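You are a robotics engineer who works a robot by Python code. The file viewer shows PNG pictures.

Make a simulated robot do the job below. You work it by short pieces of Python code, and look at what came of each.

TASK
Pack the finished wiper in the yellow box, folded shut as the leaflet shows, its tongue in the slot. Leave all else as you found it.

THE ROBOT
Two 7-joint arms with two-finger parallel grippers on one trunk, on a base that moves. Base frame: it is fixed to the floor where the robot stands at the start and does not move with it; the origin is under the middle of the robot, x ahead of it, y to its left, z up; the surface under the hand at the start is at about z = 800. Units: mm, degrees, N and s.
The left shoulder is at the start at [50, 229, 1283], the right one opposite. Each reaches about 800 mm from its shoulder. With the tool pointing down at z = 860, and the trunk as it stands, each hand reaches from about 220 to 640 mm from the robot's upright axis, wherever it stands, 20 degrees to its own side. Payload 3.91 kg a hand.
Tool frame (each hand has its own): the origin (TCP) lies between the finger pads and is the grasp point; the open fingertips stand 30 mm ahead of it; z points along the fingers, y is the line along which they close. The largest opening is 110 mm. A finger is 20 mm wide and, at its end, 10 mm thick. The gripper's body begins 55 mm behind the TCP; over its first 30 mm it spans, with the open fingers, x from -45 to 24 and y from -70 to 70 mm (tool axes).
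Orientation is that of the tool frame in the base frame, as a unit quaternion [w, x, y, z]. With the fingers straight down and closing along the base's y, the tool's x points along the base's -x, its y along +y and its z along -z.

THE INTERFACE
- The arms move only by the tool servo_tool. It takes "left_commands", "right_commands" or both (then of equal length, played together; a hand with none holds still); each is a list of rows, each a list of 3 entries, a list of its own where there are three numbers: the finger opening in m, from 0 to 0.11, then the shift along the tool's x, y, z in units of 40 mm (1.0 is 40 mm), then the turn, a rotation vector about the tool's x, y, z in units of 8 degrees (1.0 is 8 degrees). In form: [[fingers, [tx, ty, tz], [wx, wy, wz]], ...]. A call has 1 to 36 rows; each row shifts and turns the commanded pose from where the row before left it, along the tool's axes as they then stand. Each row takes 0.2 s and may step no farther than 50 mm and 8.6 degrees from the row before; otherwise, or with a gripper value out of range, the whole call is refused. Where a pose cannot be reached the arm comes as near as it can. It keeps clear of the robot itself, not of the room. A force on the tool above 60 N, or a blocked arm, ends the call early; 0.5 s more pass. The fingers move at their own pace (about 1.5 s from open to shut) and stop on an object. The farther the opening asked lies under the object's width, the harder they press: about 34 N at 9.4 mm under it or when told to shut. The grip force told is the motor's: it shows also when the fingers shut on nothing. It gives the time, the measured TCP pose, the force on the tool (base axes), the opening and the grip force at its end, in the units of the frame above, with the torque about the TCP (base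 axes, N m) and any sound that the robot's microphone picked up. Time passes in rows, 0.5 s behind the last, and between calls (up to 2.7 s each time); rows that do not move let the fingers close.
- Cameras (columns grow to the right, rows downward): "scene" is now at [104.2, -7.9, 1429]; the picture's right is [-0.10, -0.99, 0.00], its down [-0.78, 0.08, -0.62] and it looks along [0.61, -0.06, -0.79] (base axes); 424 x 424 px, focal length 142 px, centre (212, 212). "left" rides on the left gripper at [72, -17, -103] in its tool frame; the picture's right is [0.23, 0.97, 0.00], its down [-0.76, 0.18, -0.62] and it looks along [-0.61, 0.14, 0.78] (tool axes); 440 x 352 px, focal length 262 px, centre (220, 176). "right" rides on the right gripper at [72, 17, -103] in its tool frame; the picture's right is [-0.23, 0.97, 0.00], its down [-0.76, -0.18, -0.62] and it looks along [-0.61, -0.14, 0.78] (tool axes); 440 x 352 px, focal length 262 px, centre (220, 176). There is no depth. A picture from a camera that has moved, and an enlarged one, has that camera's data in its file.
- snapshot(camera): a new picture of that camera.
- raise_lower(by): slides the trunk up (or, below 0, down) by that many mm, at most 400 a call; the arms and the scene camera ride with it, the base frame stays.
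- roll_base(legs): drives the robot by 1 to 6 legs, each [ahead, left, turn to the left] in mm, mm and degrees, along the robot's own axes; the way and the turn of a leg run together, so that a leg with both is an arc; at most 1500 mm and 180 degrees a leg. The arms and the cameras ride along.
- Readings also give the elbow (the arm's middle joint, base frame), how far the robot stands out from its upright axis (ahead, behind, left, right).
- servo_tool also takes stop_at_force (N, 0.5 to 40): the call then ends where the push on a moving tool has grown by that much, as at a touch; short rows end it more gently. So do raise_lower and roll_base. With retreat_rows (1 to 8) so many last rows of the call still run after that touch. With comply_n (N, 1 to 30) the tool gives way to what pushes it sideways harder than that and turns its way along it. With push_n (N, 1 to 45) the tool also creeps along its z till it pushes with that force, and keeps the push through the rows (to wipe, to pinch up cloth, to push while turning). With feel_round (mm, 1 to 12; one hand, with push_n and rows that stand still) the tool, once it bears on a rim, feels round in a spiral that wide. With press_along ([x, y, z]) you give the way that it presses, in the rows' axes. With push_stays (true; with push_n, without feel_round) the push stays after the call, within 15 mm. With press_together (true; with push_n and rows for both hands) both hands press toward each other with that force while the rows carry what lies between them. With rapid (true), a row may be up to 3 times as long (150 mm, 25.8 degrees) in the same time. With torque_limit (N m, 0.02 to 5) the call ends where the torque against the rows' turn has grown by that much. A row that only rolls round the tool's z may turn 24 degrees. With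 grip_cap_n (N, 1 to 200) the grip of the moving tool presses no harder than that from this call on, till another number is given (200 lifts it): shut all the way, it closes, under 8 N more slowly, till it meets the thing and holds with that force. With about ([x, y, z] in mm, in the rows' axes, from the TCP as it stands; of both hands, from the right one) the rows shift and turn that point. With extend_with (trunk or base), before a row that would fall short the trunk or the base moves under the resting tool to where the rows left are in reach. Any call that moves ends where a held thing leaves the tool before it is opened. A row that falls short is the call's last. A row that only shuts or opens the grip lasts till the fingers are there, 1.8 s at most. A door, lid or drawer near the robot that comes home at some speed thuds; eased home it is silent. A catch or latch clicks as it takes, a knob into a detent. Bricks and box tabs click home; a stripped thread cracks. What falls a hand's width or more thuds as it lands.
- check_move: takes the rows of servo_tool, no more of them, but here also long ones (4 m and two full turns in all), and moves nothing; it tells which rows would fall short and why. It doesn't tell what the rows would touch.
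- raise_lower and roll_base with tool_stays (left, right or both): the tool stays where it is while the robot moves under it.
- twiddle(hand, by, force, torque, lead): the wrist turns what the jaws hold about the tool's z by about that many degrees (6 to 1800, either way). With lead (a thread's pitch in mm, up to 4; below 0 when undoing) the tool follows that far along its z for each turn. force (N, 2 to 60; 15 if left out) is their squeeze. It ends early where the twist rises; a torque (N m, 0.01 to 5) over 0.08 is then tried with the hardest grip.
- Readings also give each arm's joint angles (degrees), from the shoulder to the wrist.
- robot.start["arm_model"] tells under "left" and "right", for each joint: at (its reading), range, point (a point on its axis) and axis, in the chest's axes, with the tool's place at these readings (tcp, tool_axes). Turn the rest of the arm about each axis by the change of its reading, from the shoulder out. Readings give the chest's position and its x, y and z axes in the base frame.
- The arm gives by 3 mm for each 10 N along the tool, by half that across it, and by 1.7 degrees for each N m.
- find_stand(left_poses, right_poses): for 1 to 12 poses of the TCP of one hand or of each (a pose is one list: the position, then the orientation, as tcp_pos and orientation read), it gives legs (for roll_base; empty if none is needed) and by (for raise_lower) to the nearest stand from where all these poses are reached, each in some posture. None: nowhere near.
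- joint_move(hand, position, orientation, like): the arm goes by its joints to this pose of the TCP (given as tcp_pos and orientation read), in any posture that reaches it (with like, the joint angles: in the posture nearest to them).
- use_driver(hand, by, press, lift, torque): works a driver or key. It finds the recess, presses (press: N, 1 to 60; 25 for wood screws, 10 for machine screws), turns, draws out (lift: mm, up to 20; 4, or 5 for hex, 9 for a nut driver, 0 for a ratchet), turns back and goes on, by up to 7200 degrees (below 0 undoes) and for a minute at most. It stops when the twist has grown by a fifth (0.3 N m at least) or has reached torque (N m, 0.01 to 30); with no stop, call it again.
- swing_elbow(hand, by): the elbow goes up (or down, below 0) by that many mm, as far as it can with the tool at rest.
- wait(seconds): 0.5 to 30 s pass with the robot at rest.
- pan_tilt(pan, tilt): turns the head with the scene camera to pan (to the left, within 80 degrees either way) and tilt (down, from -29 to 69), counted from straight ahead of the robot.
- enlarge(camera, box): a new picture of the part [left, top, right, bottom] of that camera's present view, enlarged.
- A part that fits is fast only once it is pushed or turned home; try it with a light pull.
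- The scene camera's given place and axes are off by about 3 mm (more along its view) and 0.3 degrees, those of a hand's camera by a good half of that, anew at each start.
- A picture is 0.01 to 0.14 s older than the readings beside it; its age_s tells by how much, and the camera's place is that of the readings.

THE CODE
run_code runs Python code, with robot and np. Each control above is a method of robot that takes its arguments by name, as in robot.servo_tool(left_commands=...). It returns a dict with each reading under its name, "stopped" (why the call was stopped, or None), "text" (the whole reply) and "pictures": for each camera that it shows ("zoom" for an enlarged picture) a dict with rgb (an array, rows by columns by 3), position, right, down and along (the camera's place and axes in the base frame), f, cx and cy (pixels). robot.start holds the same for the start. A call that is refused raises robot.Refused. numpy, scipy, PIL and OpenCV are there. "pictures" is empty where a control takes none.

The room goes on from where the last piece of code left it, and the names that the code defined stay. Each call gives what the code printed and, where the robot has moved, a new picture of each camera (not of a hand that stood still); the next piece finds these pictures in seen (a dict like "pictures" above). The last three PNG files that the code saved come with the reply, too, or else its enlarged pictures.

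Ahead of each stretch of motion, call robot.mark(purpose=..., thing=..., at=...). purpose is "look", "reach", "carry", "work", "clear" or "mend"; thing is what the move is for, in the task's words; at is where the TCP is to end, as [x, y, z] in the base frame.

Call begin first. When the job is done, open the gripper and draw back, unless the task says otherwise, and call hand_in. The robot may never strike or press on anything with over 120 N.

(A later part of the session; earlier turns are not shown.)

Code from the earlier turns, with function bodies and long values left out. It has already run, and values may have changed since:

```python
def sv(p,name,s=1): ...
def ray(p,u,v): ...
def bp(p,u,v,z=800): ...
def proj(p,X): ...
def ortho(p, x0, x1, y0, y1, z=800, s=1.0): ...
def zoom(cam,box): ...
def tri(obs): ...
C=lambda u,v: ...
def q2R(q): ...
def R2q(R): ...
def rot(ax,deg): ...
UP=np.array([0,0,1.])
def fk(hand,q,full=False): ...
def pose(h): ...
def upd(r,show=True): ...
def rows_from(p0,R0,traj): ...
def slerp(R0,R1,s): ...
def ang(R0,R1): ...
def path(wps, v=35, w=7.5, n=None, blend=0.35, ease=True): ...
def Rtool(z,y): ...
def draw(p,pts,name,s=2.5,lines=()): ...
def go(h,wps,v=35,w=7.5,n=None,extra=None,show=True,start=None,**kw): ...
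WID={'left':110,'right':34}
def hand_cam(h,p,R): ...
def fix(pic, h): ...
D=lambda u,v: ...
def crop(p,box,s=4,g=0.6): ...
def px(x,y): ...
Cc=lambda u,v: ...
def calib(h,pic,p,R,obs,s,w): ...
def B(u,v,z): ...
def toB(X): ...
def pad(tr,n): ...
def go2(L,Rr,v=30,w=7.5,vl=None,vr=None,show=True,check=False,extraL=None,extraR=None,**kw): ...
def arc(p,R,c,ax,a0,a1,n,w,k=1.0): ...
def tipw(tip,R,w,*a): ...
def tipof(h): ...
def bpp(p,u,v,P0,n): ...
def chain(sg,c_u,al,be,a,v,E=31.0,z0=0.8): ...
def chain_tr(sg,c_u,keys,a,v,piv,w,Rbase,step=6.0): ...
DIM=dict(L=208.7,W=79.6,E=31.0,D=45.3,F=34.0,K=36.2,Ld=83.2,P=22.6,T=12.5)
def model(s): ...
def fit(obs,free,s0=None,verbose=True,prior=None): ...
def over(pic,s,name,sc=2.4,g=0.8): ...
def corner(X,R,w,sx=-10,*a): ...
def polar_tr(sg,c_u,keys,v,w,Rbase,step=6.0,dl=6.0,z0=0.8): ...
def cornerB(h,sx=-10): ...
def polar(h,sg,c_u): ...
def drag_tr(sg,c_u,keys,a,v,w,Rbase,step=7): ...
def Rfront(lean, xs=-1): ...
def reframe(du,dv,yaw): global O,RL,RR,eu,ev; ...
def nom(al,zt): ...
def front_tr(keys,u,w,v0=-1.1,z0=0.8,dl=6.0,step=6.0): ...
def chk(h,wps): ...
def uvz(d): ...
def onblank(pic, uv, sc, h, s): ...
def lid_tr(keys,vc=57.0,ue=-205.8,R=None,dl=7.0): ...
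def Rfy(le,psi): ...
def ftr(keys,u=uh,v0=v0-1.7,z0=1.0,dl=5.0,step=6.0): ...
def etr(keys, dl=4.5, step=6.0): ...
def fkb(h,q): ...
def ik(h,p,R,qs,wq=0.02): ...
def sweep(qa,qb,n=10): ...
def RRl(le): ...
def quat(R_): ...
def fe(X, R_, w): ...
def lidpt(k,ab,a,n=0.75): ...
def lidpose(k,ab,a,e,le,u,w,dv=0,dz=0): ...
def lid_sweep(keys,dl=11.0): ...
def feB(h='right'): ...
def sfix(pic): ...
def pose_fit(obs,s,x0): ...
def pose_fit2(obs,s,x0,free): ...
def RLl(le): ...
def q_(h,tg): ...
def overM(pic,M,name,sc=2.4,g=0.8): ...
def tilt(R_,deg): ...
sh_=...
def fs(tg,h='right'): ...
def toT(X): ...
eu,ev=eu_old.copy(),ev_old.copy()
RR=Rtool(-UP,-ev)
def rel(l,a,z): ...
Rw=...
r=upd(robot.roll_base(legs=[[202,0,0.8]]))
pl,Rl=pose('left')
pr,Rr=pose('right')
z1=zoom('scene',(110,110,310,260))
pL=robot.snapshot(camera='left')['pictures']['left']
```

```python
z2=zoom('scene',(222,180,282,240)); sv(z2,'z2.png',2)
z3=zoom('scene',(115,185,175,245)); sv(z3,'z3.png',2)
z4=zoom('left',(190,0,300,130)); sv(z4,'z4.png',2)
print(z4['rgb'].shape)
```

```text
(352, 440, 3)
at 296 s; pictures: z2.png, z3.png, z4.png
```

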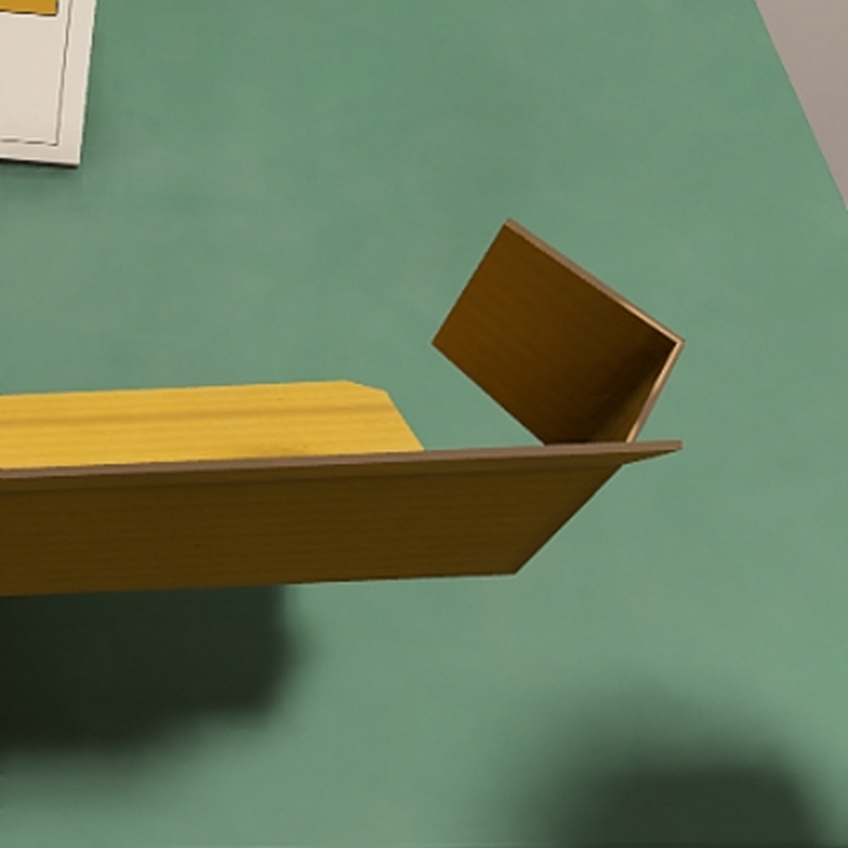

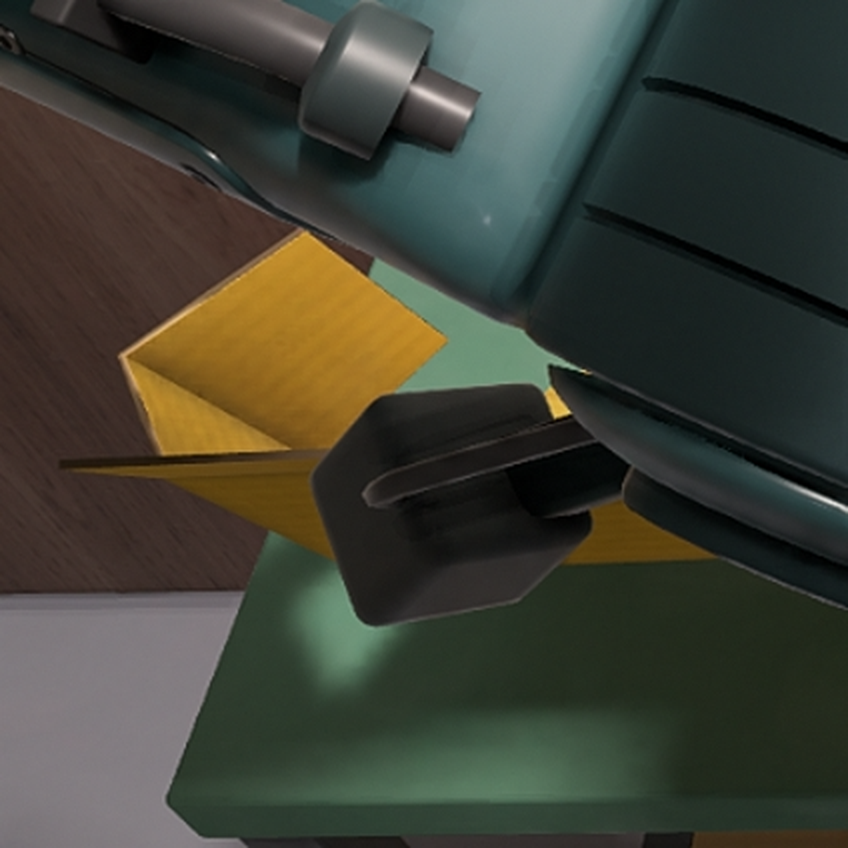

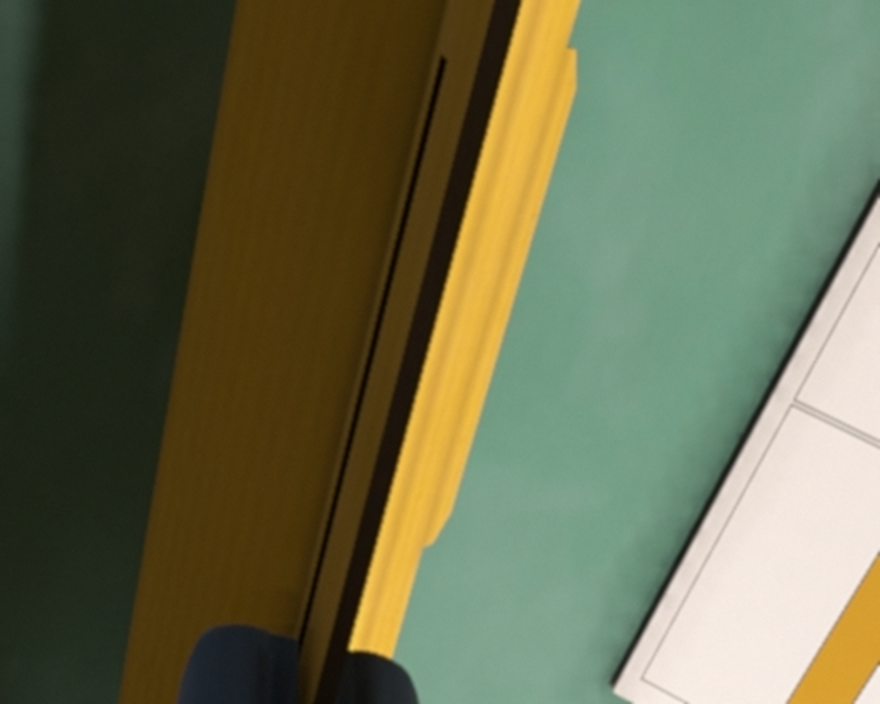

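```python
obs=[(sfix(z2),2,{'FR':(681,445),'BfR':(622,463),'BbR':(516,573),'EfR':(682,342),'DfR':(508,220),'DbR':(433,343),'P0R':(386,391),'P1R':(346,380)}),
     (sfix(z3),2,{'FL':(61,464),'BfL':(165,477),'EfL':(121,356),'DfL':(305,232),'DbL':(448,341)}),
     (fix(z4,'left'),2,{'T0R':(567,47),'T0L':(424,547),'T2R':(577,88),'T2L':(450,512)})]
for k0,l0 in((44,18),(0,60),(25,35)):
    x,M,ss=pose_fit2(obs,dict(sh_,k=k0,l=l0,p=0),np.array([22,-72,190,-73,0,0]),['eL','dL','eR','dR','f','k','l'])
    print({k:toB(M[k]) for k in('BfL','BfR','BbL','BbR','KL','KR','T2L','T2R','P1L','P1R')})
```

```text
[ -52.1 -141.4  301.1  -75.3  -30.9  -33.2] {'eL': np.float64(154.0), 'dL': np.float64(-14.0), 'eR': np.float64(24.0), 'dR': np.float64(56.0), 'f': np.float64(-51.0), 'k': np.float64(-59.0), 'l': np.float64(137.0)} [ 28.3  -4.3   8.6 -17.7 -28.5  -0.1   0.4  -1.7  16.2  -5.1 -15.4   5.6
 -56.9  14.9 -58.5  11.3 -15.3  12.  -31.1   0.4   1.6  -2.6  15.5 -12.
 -18.1  15.5 -28.5  89.    6.2 -21.8 -17.7  74.   14.4 -22.8]
{'BfL': array([  96.7, -237.4,  407.3]), 'BfR': array([-199.9,  -43.2,  195.5]), 'BbL': array([ 140.8, -242.2,  341.2]), 'BbR': array([-155.8,  -47.9,  129.4]), 'KL': array([ 138.1, -270.6,  318.9]), 'KR': array([-158.5,  -76.3,  107.1]), 'T2L': array([ 87.1, -96. , 243.4]), 'T2R': array([ 16.7, -49.9, 193.2]), 'P1L': array([ 186.2, -175.8,  318.4]), 'P1R': array([-95.6,   8.7, 117.1])}
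[ -52.1 -141.4  301.1  -75.3  -30.9  -33.2] {'eL': np.float64(154.0), 'dL': np.float64(-14.0), 'eR': np.float64(24.0), 'dR': np.float64(56.0), 'f': np.float64(-51.0), 'k': np.float64(-59.0), 'l': np.float64(137.0)} [ 28.3  -4.3   8.6 -17.7 -28.5  -0.1   0.4  -1.7  16.2  -5.1 -15.4   5.6
 -56.9  14.9 -58.5  11.3 -15.3  12.  -31.1   0.4   1.6  -2.6  15.5 -12.
 -18.1  15.5 -28.5  89.    6.2 -21.8 -17.7  74.   14.4 -22.8]
{'BfL': array([  96.7, -237.4,  407.3]), 'BfR': array([-199.9,  -43.2,  195.5]), 'BbL': array([ 140.8, -242.2,  341.2]), 'BbR': array([-155.8,  -47.9,  129.4]), 'KL': array([ 138.1, -270.6,  319. ]), 'KR': array([-158.5,  -76.3,  107.1]), 'T2L': array([ 87.1, -96. , 243.4]), 'T2R': array([ 16.7, -49.9, 193.1]), 'P1L': array([ 186.2, -175.8,  318.4]), 'P1R': array([-95.6,   8.7, 117.1])}
[ -52.1 -141.4  301.1  -75.3  -30.9  -33.2] {'eL': np.float64(154.0), 'dL': np.float64(-14.0), 'eR': np.float64(24.0), 'dR': np.float64(56.0), 'f': np.float64(-51.0), 'k': np.float64(-59.0), 'l': np.float64(137.0)} [ 28.3  -4.3   8.6 -17.7 -28.5  -0.1   0.4  -1.7  16.2  -5.1 -15.4   5.6
 -56.9  14.9 -58.5  11.3 -15.3  12.  -31.1   0.4   1.6  -2.6  15.5 -12.
 -18.1  15.5 -28.5  89.    6.2 -21.8 -17.7  74.   14.4 -22.8]
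{'BfL': array([  96.7, -237.4,  407.3]), 'BfR': array([-199.9,  -43.2,  195.5]), 'BbL': array([ 140.8, -242.2,  341.2]), 'BbR': array([-155.8,  -47.9,  129.4]), 'KL': array([ 138.1, -270.6,  319. ]), 'KR': array([-158.5,  -76.3,  107.1]), 'T2L': array([ 87.1, -96. , 243.4]), 'T2R': array([ 16.7, -49.9, 193.1]), 'P1L': array([ 186.2, -175.8,  318.4]), 'P1R': array([-95.6,   8.7, 117.1])}
at 296 s; pictures: none, as the robot has not moved
```

```python
obs[2]=(fix(z4,'left'),2,{'T0L':(567,47),'T0R':(424,547),'T2L':(577,88),'T2R':(450,512)})
for k0,l0 in((44,18),(0,60),(25,35)):
    x,M,ss=pose_fit2(obs,dict(sh_,k=k0,l=l0,p=0),np.array([22,-72,190,-73,0,0]),['eL','dL','eR','dR','f','k','l'])
    print({k:toB(M[k]) for k in('BfL','BfR','BbL','BbR','KL','KR','T2L','T2R','P1L','P1R')})
```

```text
[ 22.7 -74.4 191.6 -72.    2.1  -1.3] {'eL': np.float64(61.0), 'dL': np.float64(76.0), 'eR': np.float64(56.0), 'dR': np.float64(76.0), 'f': np.float64(-14.0), 'k': np.float64(38.0), 'l': np.float64(5.0)} [ 0.4 -0.1 -0.5 -0.2 -0.6 -0.4 -0.3  0.7 -0.1  0.2  0.1 -0.2 -1.2 -0.4
 -1.6 -0.2 -0.2  0.1  0.5 -0.5 -0.   0.5  0.4 -0.2 -0.2  0.   0.4 -0.1
 -1.2  1.8  0.1 -0.7 -1.   2.1]
{'BfL': array([229. , -77.9, 184.2]), 'BfR': array([-183.6,  -68.6,  199.7]), 'BbL': array([226.8, -53.2, 108.5]), 'BbR': array([-185.9,  -43.9,  124. ]), 'KL': array([226.7, -23.1,  88.3]), 'KR': array([-185.9,  -13.8,  103.8]), 'T2L': array([69.5, 83.8, 36.7]), 'T2R': array([-28.4,  86. ,  40.4]), 'P1L': array([216.5,  69.5,  37.3]), 'P1R': array([-175.5,   78.4,   52. ])}
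[ 22.7 -74.4 191.6 -72.    2.1  -1.3] {'eL': np.float64(61.0), 'dL': np.float64(76.0), 'eR': np.float64(56.0), 'dR': np.float64(76.0), 'f': np.float64(-14.0), 'k': np.float64(38.0), 'l': np.float64(5.0)} [ 0.4 -0.1 -0.5 -0.2 -0.6 -0.4 -0.3  0.7 -0.1  0.2  0.1 -0.2 -1.2 -0.4
 -1.6 -0.2 -0.2  0.1  0.5 -0.5 -0.   0.5  0.4 -0.2 -0.2  0.   0.4 -0.1
 -1.2  1.8  0.1 -0.7 -1.   2.1]
{'BfL': array([229. , -77.9, 184.2]), 'BfR': array([-183.6,  -68.6,  199.7]), 'BbL': array([226.8, -53.2, 108.5]), 'BbR': array([-185.9,  -43.9,  124. ]), 'KL': array([226.7, -23.2,  88.3]), 'KR': array([-185.9,  -13.9,  103.8]), 'T2L': array([69.5, 83.8, 36.7]), 'T2R': array([-28.4,  86. ,  40.4]), 'P1L': array([216.5,  69.5,  37.3]), 'P1R': array([-175.5,   78.4,   52. ])}
[ 22.7 -74.4 191.6 -72.    2.1  -1.3] {'eL': np.float64(61.0), 'dL': np.float64(76.0), 'eR': np.float64(56.0), 'dR': np.float64(76.0), 'f': np.float64(-14.0), 'k': np.float64(38.0), 'l': np.float64(5.0)} [ 0.4 -0.1 -0.5 -0.2 -0.6 -0.4 -0.3  0.7 -0.1  0.2  0.1 -0.2 -1.2 -0.4
 -1.6 -0.2 -0.2  0.1  0.5 -0.5 -0.   0.5  0.4 -0.2 -0.2  0.   0.4 -0.1
 -1.2  1.8  0.1 -0.7 -1.   2.1]
{'BfL': array([229. , -77.9, 184.2]), 'BfR': array([-183.6,  -68.6,  199.7]), 'BbL': array([226.8, -53.2, 108.5]), 'BbR': array([-185.9,  -43.9,  124. ]), 'KL': array([226.7, -23.2,  88.3]), 'KR': array([-185.9,  -13.8,  103.8]), 'T2L': array([69.5, 83.8, 36.7]), 'T2R': array([-28.4,  86. ,  40.4]), 'P1L': array([216.5,  69.5,  37.3]), 'P1R': array([-175.5,   78.4,   52. ])}
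at 296 s; pictures: none, as the robot has not moved
```

```python
pl,Rl=pose('left')
cc=(M['BfL']+M['BfR'])/2; cd=(M['BfL']-M['BfR']); cd/=np.linalg.norm(cd)
CT=Rl.T@(cc-pl); cdt=Rl.T@cd; print(CT,cdt)
CT=np.array([4.0,0,39.8]); DL=np.degrees(np.arctan2(cdt[2],cdt[0])); print(DL)
def cre(u,v,z,le,w=0,*a):
    R_=RLl(le)@rot([0,1,0],DL); return (B(u,v,z)-R_@CT,R_,w)+tuple(a)
print(uvz(cre(0,0,0,32)[1]@cdt), ang(cre(0,0,0,32)[1],Rl))
W=[cre(8,-22,178,32),cre(0,2,135,32),cre(0,3,55,32,0,0.7),cre(0,1,16,29,0,0.5),cre(0,0,4,22,0,0.4),cre(0,0,1.8,15)]+[cre(0,0,1.8,le) for le in (8,1,-6,-13,-17)]
trA=path([(pl,Rl,0)]+W,v=28,w=6.5)
back=path([cre(0,0,1.8,le) for le in(-17,-10,-3,4,11,18,25,31,36)],v=28,w=7.5)
print(len(trA),len(back))
print(robot.check_move(left_commands=rows_from(pl,Rl,trA+back)[:36])['text'][:600])
```

```text
[ 4.09047656 -0.09497633 39.61173912] [0.99930841 0.00387841 0.03698189]
2.1194053977168754
[1. 0. 0.] 2.7155272682035387
20 10
every row is in reach
at 296 s; pictures: scene
```

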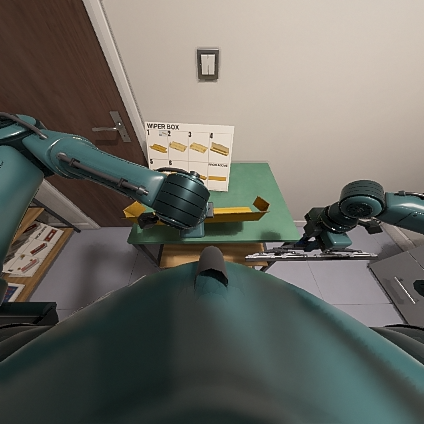

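```python
pl,Rl=pose('left')
robot.mark(purpose='mend',thing='yellow box: lay it back on the table',at=[float(x) for x in W[5][0]])
r=go('left',W[:6],v=28,w=6.5)
p_,R_=pose('left'); print(toB(p_+R_@CT))
z1=zoom('scene',(130,150,290,270)); sv(z1,'z1.png',2)
```

```text
t 299.0 stopped: None
  left [824.9, 234.2, 841.9] F [-0.5, 0.6, 1.9] M [-0.09, -0.29, 0.11] w 0.7 g 29.4 q [77.6, 16.5, -105.9, 100.6, 58.5, -76.0, 2.4]
  right [498.8, 322.6, 930.1] F [-1.1, -1.3, -1.8] M [0.0, 0.02, 0.03] w 21.7 g 33.0 q [63.7, 79.8, -77.0, 134.4, 77.6, -84.1, -36.3]
  | left joints allow a turn about the tool's z of: [190.0, -220.0]
[-0.2 -0.1  3.7]
at 299 s; pictures: scene, left, z1.png
```

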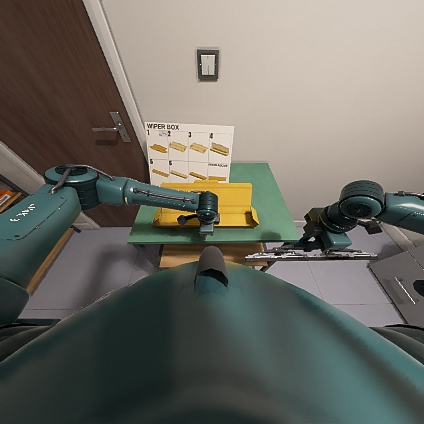

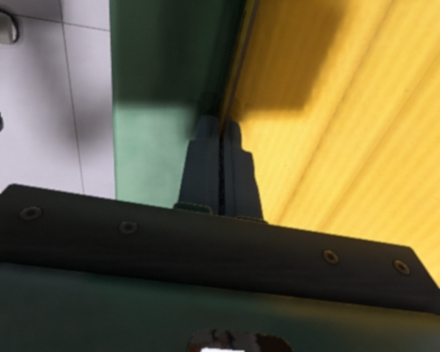

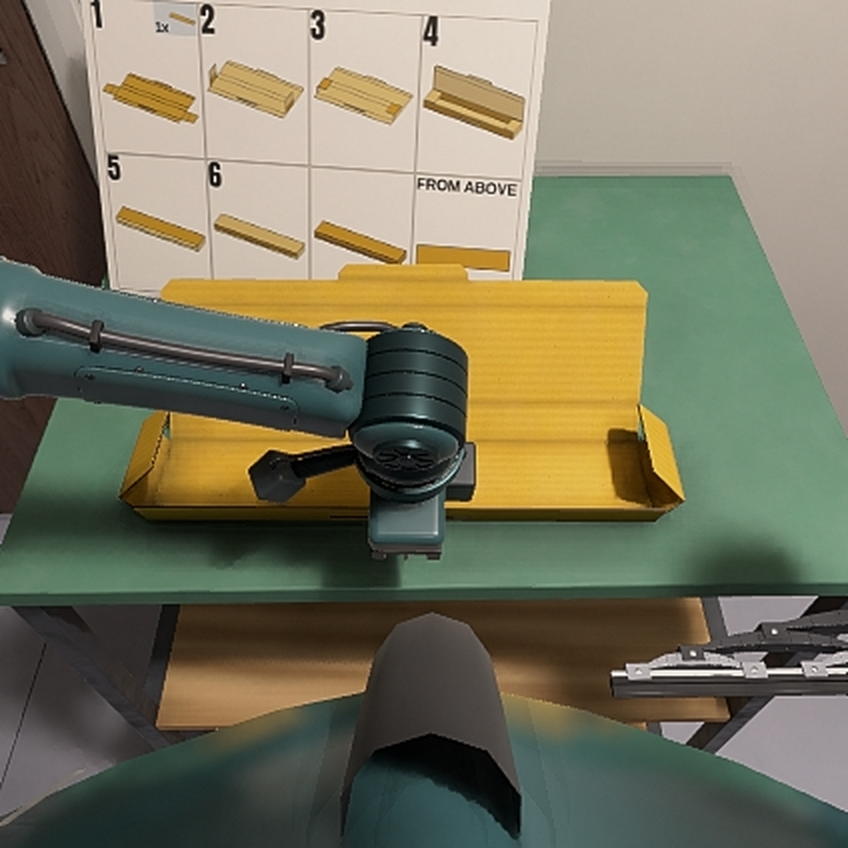

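```python
pl,Rl=pose('left')
trA=path([(pl,Rl,0)]+[cre(0,0,2.0,le) for le in (8,1,-6,-13,-18)],v=28,w=7)
back=path([cre(0,0,2.0,le) for le in(-18,-10,-3,4,11,18,25,31,36)],v=28,w=7.5)
robot.mark(purpose='work',thing='front wall of the yellow box: fold it up',at=[float(x) for x in back[-1][0]])
r=upd(robot.servo_tool(left_commands=rows_from(pl,Rl,trA+[trA[-1]]+back)))
p_,R_=pose('left'); print(toB(p_+R_@CT))
z1=zoom('scene',(145,175,215,245)); sv(z1,'z1.png',2)
z2=zoom('scene',(200,175,270,245)); sv(z2,'z2.png',2)
```

```text
t 302.8 stopped: None
  left [825.2, 245.5, 833.1] F [-1.1, -0.4, 0.8] M [-0.04, -0.16, 0.06] w 0.7 g 29.6 q [76.0, 14.4, -115.0, 110.0, 31.4, -82.3, 22.6]
  right [498.7, 322.6, 930.3] F [0.4, -0.2, -0.8] M [-0.02, -0.01, -0.01] w 21.7 g 33.6 q [63.9, 79.9, -76.8, 134.5, 77.9, -84.4, -36.3]
  | left joints allow a turn about the tool's z of: [230.0, -210.0]
[0.7 1.7 1. ]
at 303 s; pictures: scene, left, z1.png, z2.png
```

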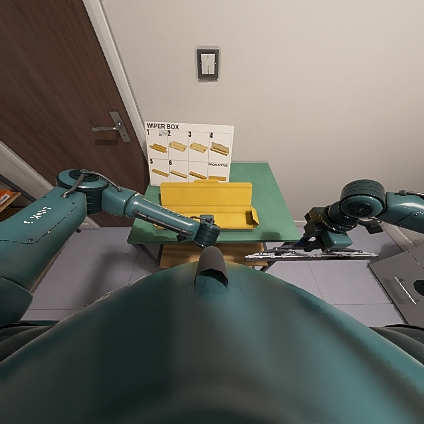

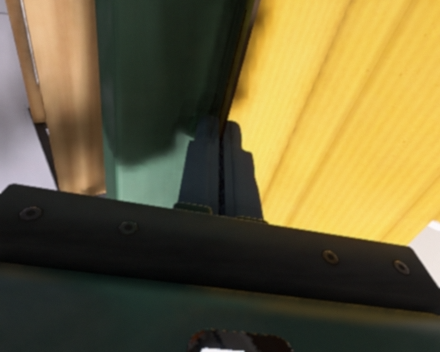

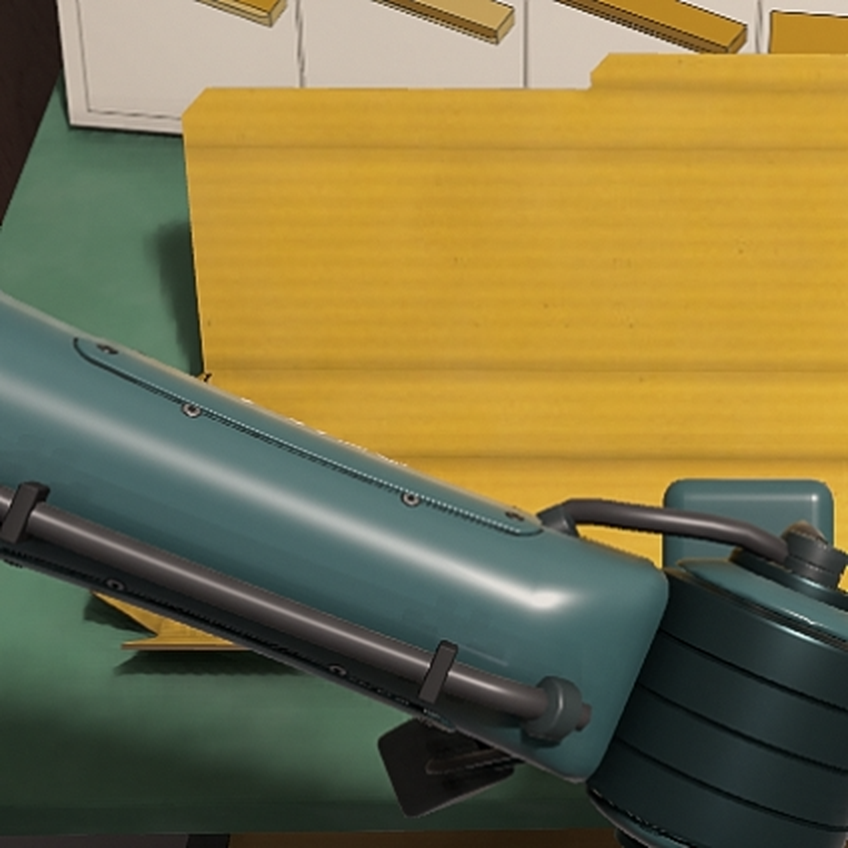

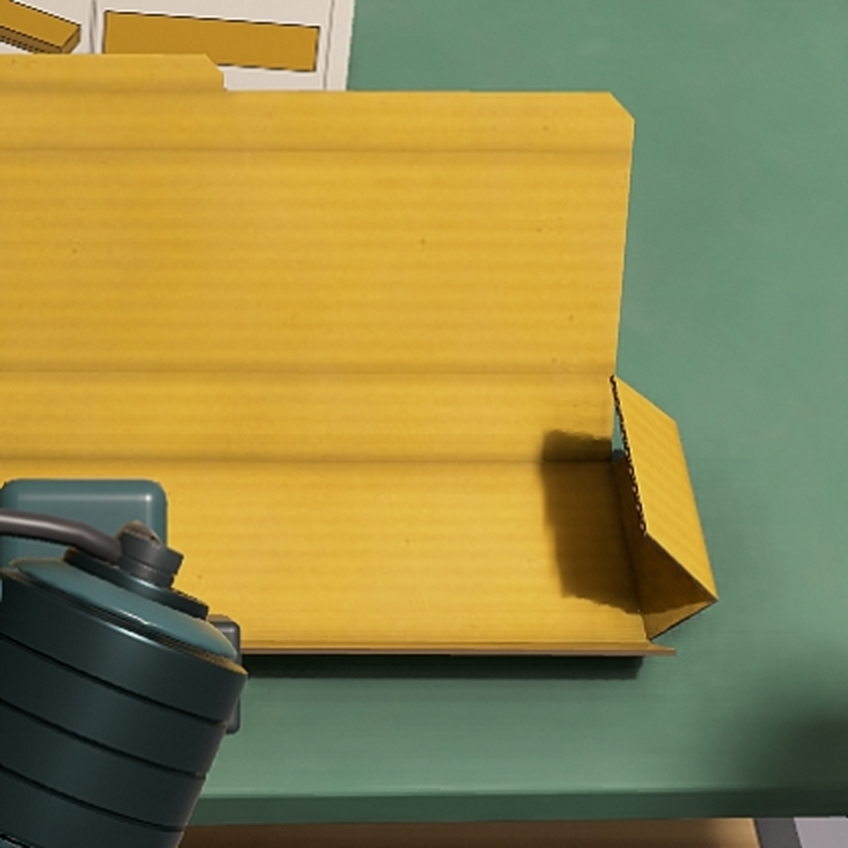

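```python
obs=[(sfix(z1),2,{'P0L':(183,119),'P1L':(205,88),'T0L':(590,90),'T2L':(609,54),'KL':(205,371),'FL':(123,646),'LL':(186,149)}),
     (sfix(z2),2,{'P0R':(635,120),'P1R':(611,93),'T0R':(224,91),'T2R':(207,55),'KR':(615,373),'LR':(633,151),'BbR':(612,461),'BfR':(649,641),'FR':(676,651),'EfR':(717,601),'EbR':(679,422),'DfR':(645,533),'DbR':(612,377)})]
s1=fit(obs,['du','dv','yaw','f','k','l','p','eR','dR'],dict(sh_,f=54,k=40,l=10,p=0))
zw=zoom('scene',(240,215,385,290)); sv(zw,'zw.png',2.4)
pR=robot.snapshot(camera='right')['pictures']['right']; sv(pR,'right.png',2.4)
```

```text
{'du': 1.0, 'dv': 1.9, 'yaw': 0.3, 'f': 53.2, 'k': 45.5, 'l': 7.4, 'p': 7.7, 'eR': 54.4, 'dR': 79.3} res mm [-0.5 -1.   0.3  0.4 -0.1 -0.2 -1.2  0.4  0.4 -0.8  0.3  0.4  0.1  0.3
  0.1 -0.7 -0.3 -0.9  0.7 -0.4  0.7  0.2  0.3 -0.8 -0.5  0.3  0.1  1.3
 -0.1 -0.1  0.7 -0.4  0.2  0.1 -1.5  0.8  0.3  0.4  0.1  0.4]
at 303 s; pictures: zw.png, right.png
```

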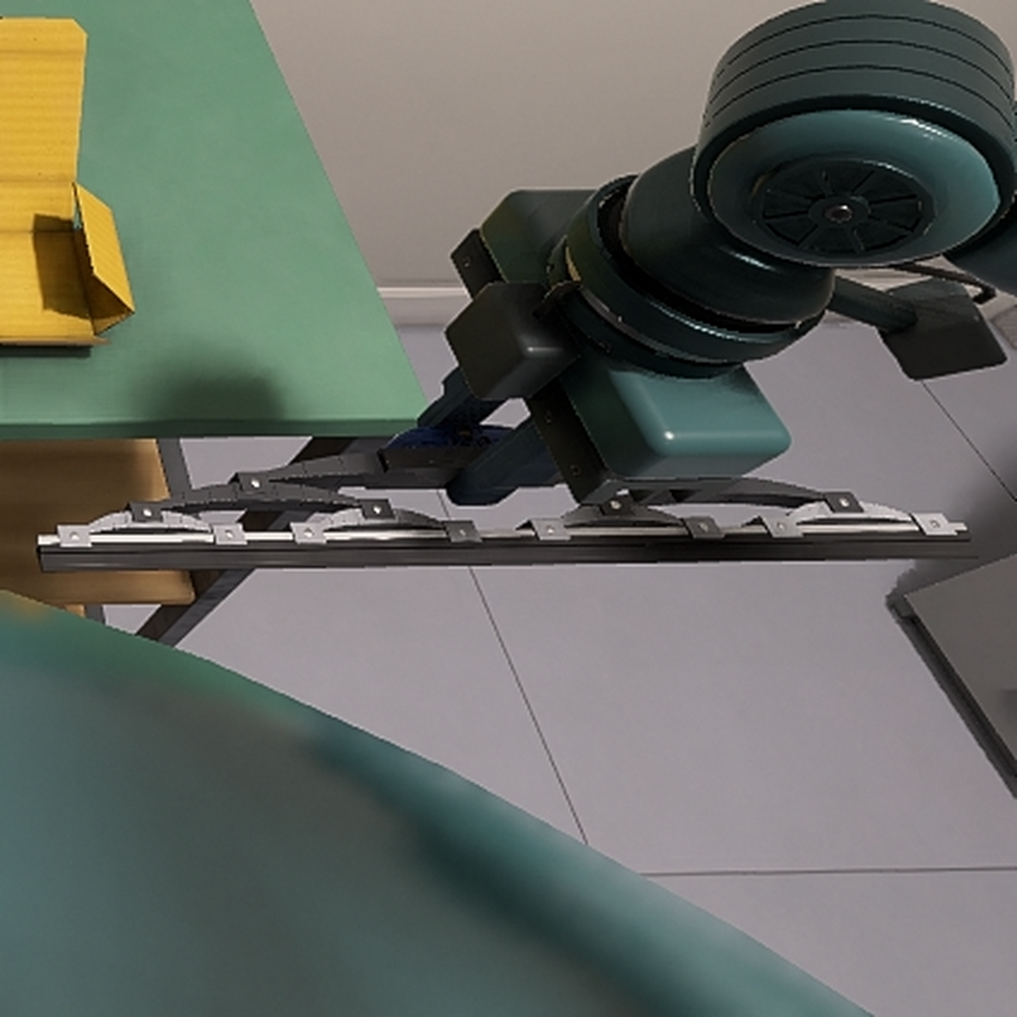

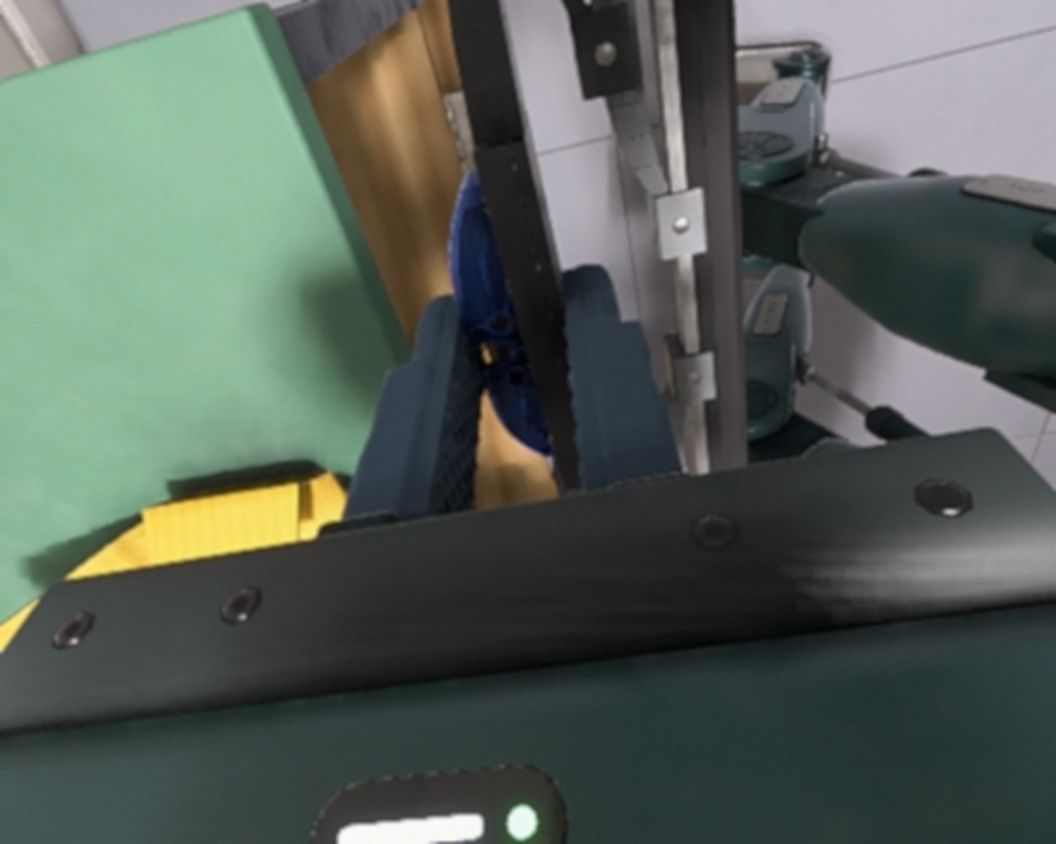

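```python
pr,Rr=pose('right'); fR=fix(pR,'right'); sw=sfix(zw)
def T_(X): return np.round(Rr.T@(X-pr),1)
for a,b in(((463,532),(694,376)),((547,529),(682,224)),((616,505),(604,53))):
    X,res=tri([(sw,a[0]/2.4,a[1]/2.4),(fR,b[0]/2.4,b[1]/2.4)]); print(T_(X),res)
# lip line: plane from the right camera, cut by scene rays
d1=ray(fR,733/2.4,0); d2=ray(fR,748/2.4,465/2.4); n_=np.cross(d1,d2)
E_=[]
for a in((42,571),(970,557)):
    d=ray(sw,a[0]/2.4,a[1]/2.4); t=((fR['position']-sw['position'])@n_)/(d@n_); E_.append(sw['position']+t*d); print('lip end',T_(E_[-1]))
print(np.linalg.norm(E_[0]-E_[1]))
for z in (22,26,30):
    print(z,[T_(bp(sw,a[0]/2.4,a[1]/2.4,pr[2]-z)) for a in((42,571),(970,557))])
```

```text
[-17.7  38.4  17.5] [0.8 0.8]
[18.9 38.1 17.7] [0.4 0.4]
[51.9 28.2 15.7] [1.1 1.1]
lip end [-199.3   51.3   19.8]
lip end [203.9  50.1  29.3]
403.32778772668615
22 [array([-199. ,   50.9,   21.2]), array([196.2,  52.3,  22.8])]
26 [array([-198. ,   49.5,   25.2]), array([201. ,  50.9,  26.8])]
30 [array([-197.1,   48.2,   29.2]), array([205.7,  49.6,  30.8])]
at 303 s; pictures: none, as the robot has not moved
```

```python
reframe(s1['du'],s1['dv'],s1['yaw']); BX=dict(s1,du=0,dv=0,yaw=0)
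print(toB(np.array([768.3,654.6,800])))
pl,Rl=pose('left'); pr,Rr=pose('right')
LE=68
def Cp(u,v,z,w=70,le=None,*a): return corner(B(u,v,z),Rfront(le or LE),w,10,*a)
def Cm(u,v,z,w=70,le=None,*a): return corner(B(u,v,z),Rfront(le or LE),w,-10,*a)
pl2=pl+Rl@np.array([0,2.0,0])
Lw=[(pl2-Rl[:,2]*30,Rl,8,0.5),(pl2-Rl[:,2]*62,slerp(Rl,Rfront(LE),0.2),20),Cp(-5,-66,48)]
Rw=[(B(-300,-90,138),RR,0),(B(-150,-5,138),RR,0),(B(1.5,14,128),RR,0)]
tl=path([(pl2,Rl,8)]+Lw,v=28,w=7.5); print(len(tl))
trr=path([(pr,Rr,0)]+Rw,v=28,w=7.5); print(len(trr))
for t_ in tl: print(toB(t_[0]+30*t_[1][:,2]),round(t_[2]),end='; ')
pre=[(pl2,Rl,8)]*3
n=len(pre)+len(tl)+6
TL=pad(pre+tl,n); TR=[(pr,Rr,0)]*(n-len(trr))+trr
print(robot.check_move(left_commands=rows_from(pl,Rl,TL),right_commands=rows_from(pr,Rr,TR))['text'][:600])
for a,b in zip(TL,TR): print(toB(a[0]),toB(b[0]))
```

```text
[ -29.4 -435.8    0. ]
17
16
[-4.8 -6.5 13.1] 8; [ -5.2 -12.3  21.1] 8; [ -5.9 -20.1  32.1] 9; [ -7.  -27.1  43. ] 12; [ -8.4 -33.5  53.5] 17; [ -9.3 -38.3  59.8] 21; [ -9.8 -41.2  61.1] 26; [-10.  -43.3  60.6] 31; [-10.  -45.5  60.1] 36; [ -9.8 -47.7  59.7] 41; [ -9.4 -50.   59.3] 46; [ -8.8 -52.3  59. ] 51; [ -8.1 -54.7  58.6] 55; [ -7.2 -57.1  58.2] 60; [ -6.2 -59.6  57.8] 65; [ -5.3 -61.5  57.4] 69; [ -5.  -62.3  57.3] 70; every row is in reach
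[ -5.8 -21.9  34.3] [-325.  -126.8  130.3]
[ -5.8 -21.9  34.3] [-325.  -126.8  130.3]
[ -5.8 -21.9  34.3] [-325.  -126.8  130.3]
[ -5.9 -24.1  37.4] [-325.  -126.8  130.3]
[ -6.3 -29.9  45.3] [-325.  -126.8  130.3]
[ -6.8 -37.8  56.3] [-325.  -126.8  130.3]
[ -7.3 -45.5  66.8] [-325.  -126.8  130.3]
[ -7.7 -52.7  76.5] [-325.  -126.8  130.3]
[ -7.9 -58.4  82.1] [-325.  -126.8  130.3]
[ -7.7 -62.2  82.5] [-325.  -126.8  130.3]
[ -7.4 -65.3  80.9] [-321.  -120.9  131.5]
[ -7.1 -68.4  79.4] [-310.5 -106.2  134.5]
[ -6.8 -71.5  77.8] [-292.5  -88.1  137.2]
[ -6.5 -74.6  76.2] [-270.8  -73.5  138. ]
[ -6.2 -77.7  74.7] [-247.6  -60.3  138. ]
[ -5.9 -80.8  73.1] [-224.4  -47.2  138. ]
[ -5.6 -83.9  71.6] [-201.3  -34.   138. ]
[ -5.3 -87.   70. ] [-178.1  -20.9  138. ]
[ -5.1 -89.2  68.9] [-154.2   -9.7  137.7]
[ -5.  -90.1  68.5] [-129.1   -2.7  136.6]
[ -5.  -90.1  68.5] [-102.7    0.9  134.9]
[ -5.  -90.1  68.5] [-76.4   4.2 133.1]
[ -5.  -90.1  68.5] [-50.    7.5 131.4]
[ -5.  -90.1  68.5] [-23.9  10.8 129.7]
[ -5.  -90.1  68.5] [ -5.6  13.1 128.5]
[ -5.  -90.1  68.5] [  1.5  14.  128. ]
at 303 s; pictures: scene
```

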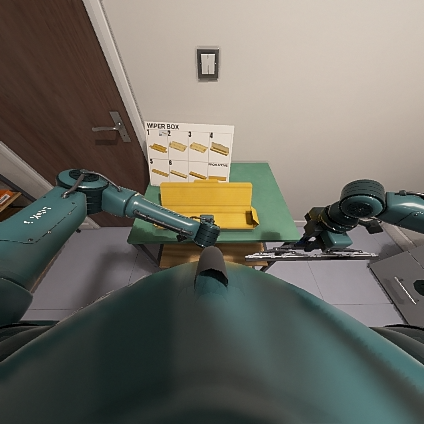

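```python
Rw=[(B(-322,-30,138),RR,0),(B(-270,16,138),RR,0),(B(-60,16,135),RR,0),(B(1.5,16,112),RR,0)]
trr=path([(pr,Rr,0)]+Rw,v=28,w=7.5); print(len(trr))
n=len(trr)+4
TL=pad(pre+tl,n); TR=[(pr,Rr,0)]*4+trr
for a,b in zip(TL,TR): print(toB(a[0]),toB(b[0]))
a=dict(left_commands=rows_from(pl,Rl,TL),right_commands=rows_from(pr,Rr,TR))
t=robot.check_move(**a)['text']; print(t[:300])
if t.startswith('every row'):
    robot.mark(purpose='carry',thing='wiper: over the yellow box',at=[float(x) for x in TR[-1][0]])
    r=upd(robot.servo_tool(**a)); WID['left']=70
    z1=zoom('scene',(140,170,280,250)); sv(z1,'z1.png',2.4)
```

```text
18
[ -5.8 -21.9  34.3] [-325.  -126.8  130.3]
[ -5.8 -21.9  34.3] [-325.  -126.8  130.3]
[ -5.8 -21.9  34.3] [-325.  -126.8  130.3]
[ -5.9 -24.1  37.4] [-325.  -126.8  130.3]
[ -6.3 -29.9  45.3] [-324.7 -119.2  130.9]
[ -6.8 -37.8  56.3] [-324.1  -99.4  132.5]
[ -7.3 -45.5  66.8] [-323.3  -71.9  134.7]
[ -7.7 -52.7  76.5] [-320.8  -45.1  136.7]
[ -7.9 -58.4  82.1] [-310.2  -22.1  137.8]
[ -7.7 -62.2  82.5] [-291.3   -2.9  138. ]
[ -7.4 -65.3  80.9] [-268.7   10.6  137.9]
[ -7.1 -68.4  79.4] [-243.1   15.9  137.6]
[ -6.8 -71.5  77.8] [-215.4   16.   137.2]
[ -6.5 -74.6  76.2] [-187.8   16.   136.8]
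[ -6.2 -77.7  74.7] [-160.1   16.   136.4]
[ -5.9 -80.8  73.1] [-132.4   16.   136. ]
[ -5.6 -83.9  71.6] [-104.7   16.   135.6]
[ -5.3 -87.   70. ] [-77.2  16.  134.7]
[ -5.1 -89.2  68.9] [-50.3  16.  130.1]
[ -5.  -90.1  68.5] [-24.2  16.  121.6]
[ -5.  -90.1  68.5] [ -5.7  16.  114.7]
[ -5.  -90.1  68.5] [  1.5  16.  112. ]
every row is in reach
t 307.6 stopped: None
  left [819.9, 313.9, 867.2] F [0.5, 0.3, -0.2] M [-0.02, 0.02, 0.02] w 70.1 g 0.2 q [44.4, 18.2, -107.7, 119.6, -29.3, -107.4, 99.9]
  right [834.3, 205.6, 911.7] F [0.3, -0.6, -1.1] M [0.02, 0.01, -0.02] w 21.7 g 33.5 q [71.8, 8.4, -81.6, 83.3, 71.3, -93.3, -16.5]
  | left joints allow a turn about the tool's z of: [330.0, -90.0]
  | right joints allow a turn about the tool's z of: [200.0, -150.0]
at 308 s; pictures: scene, right, left, z1.png
```

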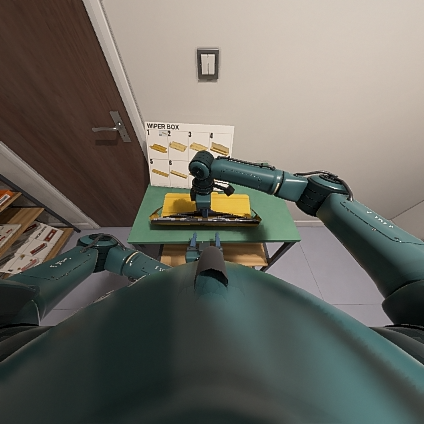

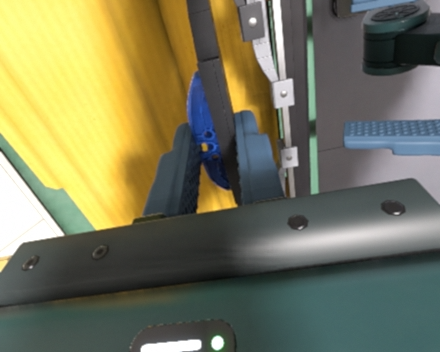

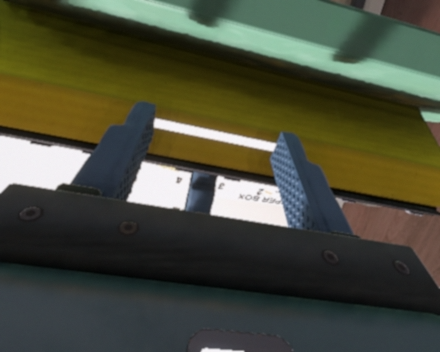

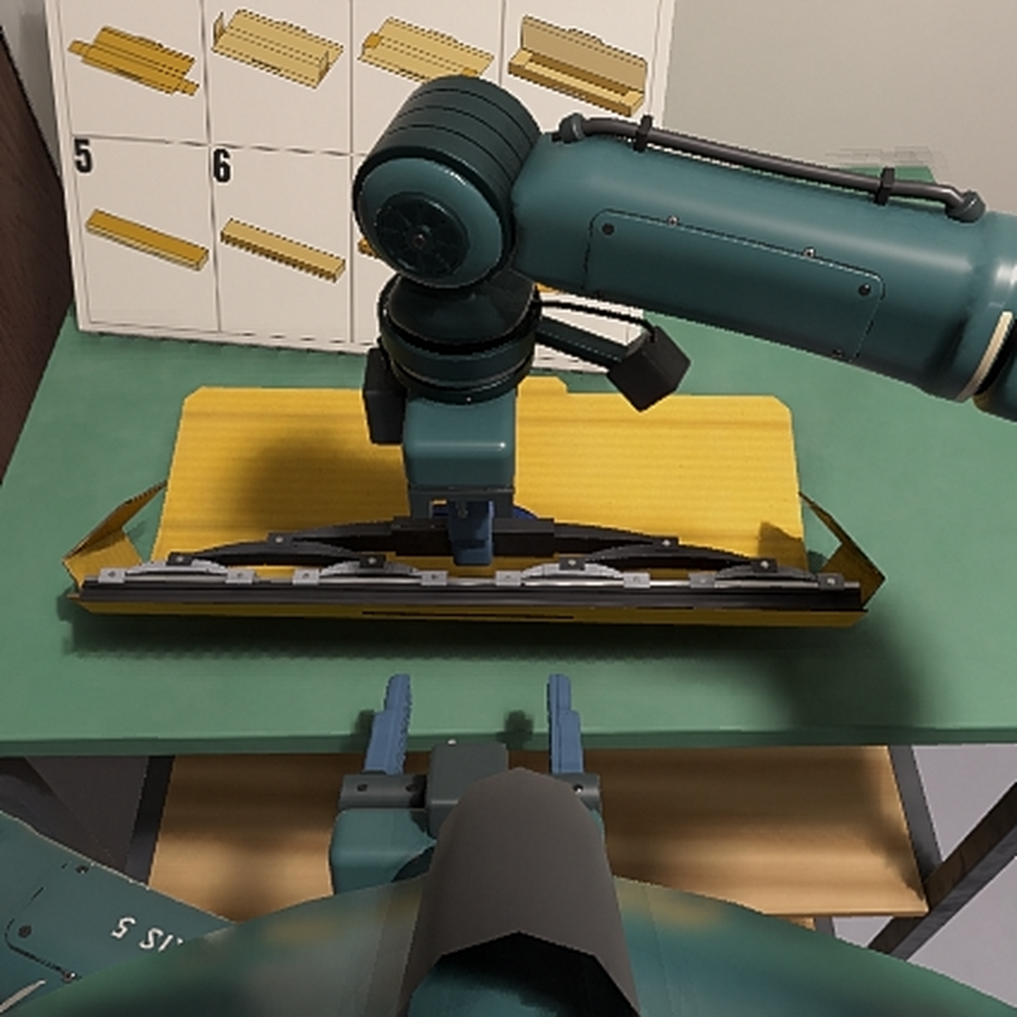

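```python
z1=zoom('scene',(145,188,195,238)); sv(z1,'z1.png',2.4)
z2=zoom('scene',(218,188,268,238)); sv(z2,'z2.png',2.4)
pL=robot.snapshot(camera='left')['pictures']['left']; sv(pL,'left.png',2.4)
```

```text
at 308 s; pictures: z1.png, z2.png, left.png
```

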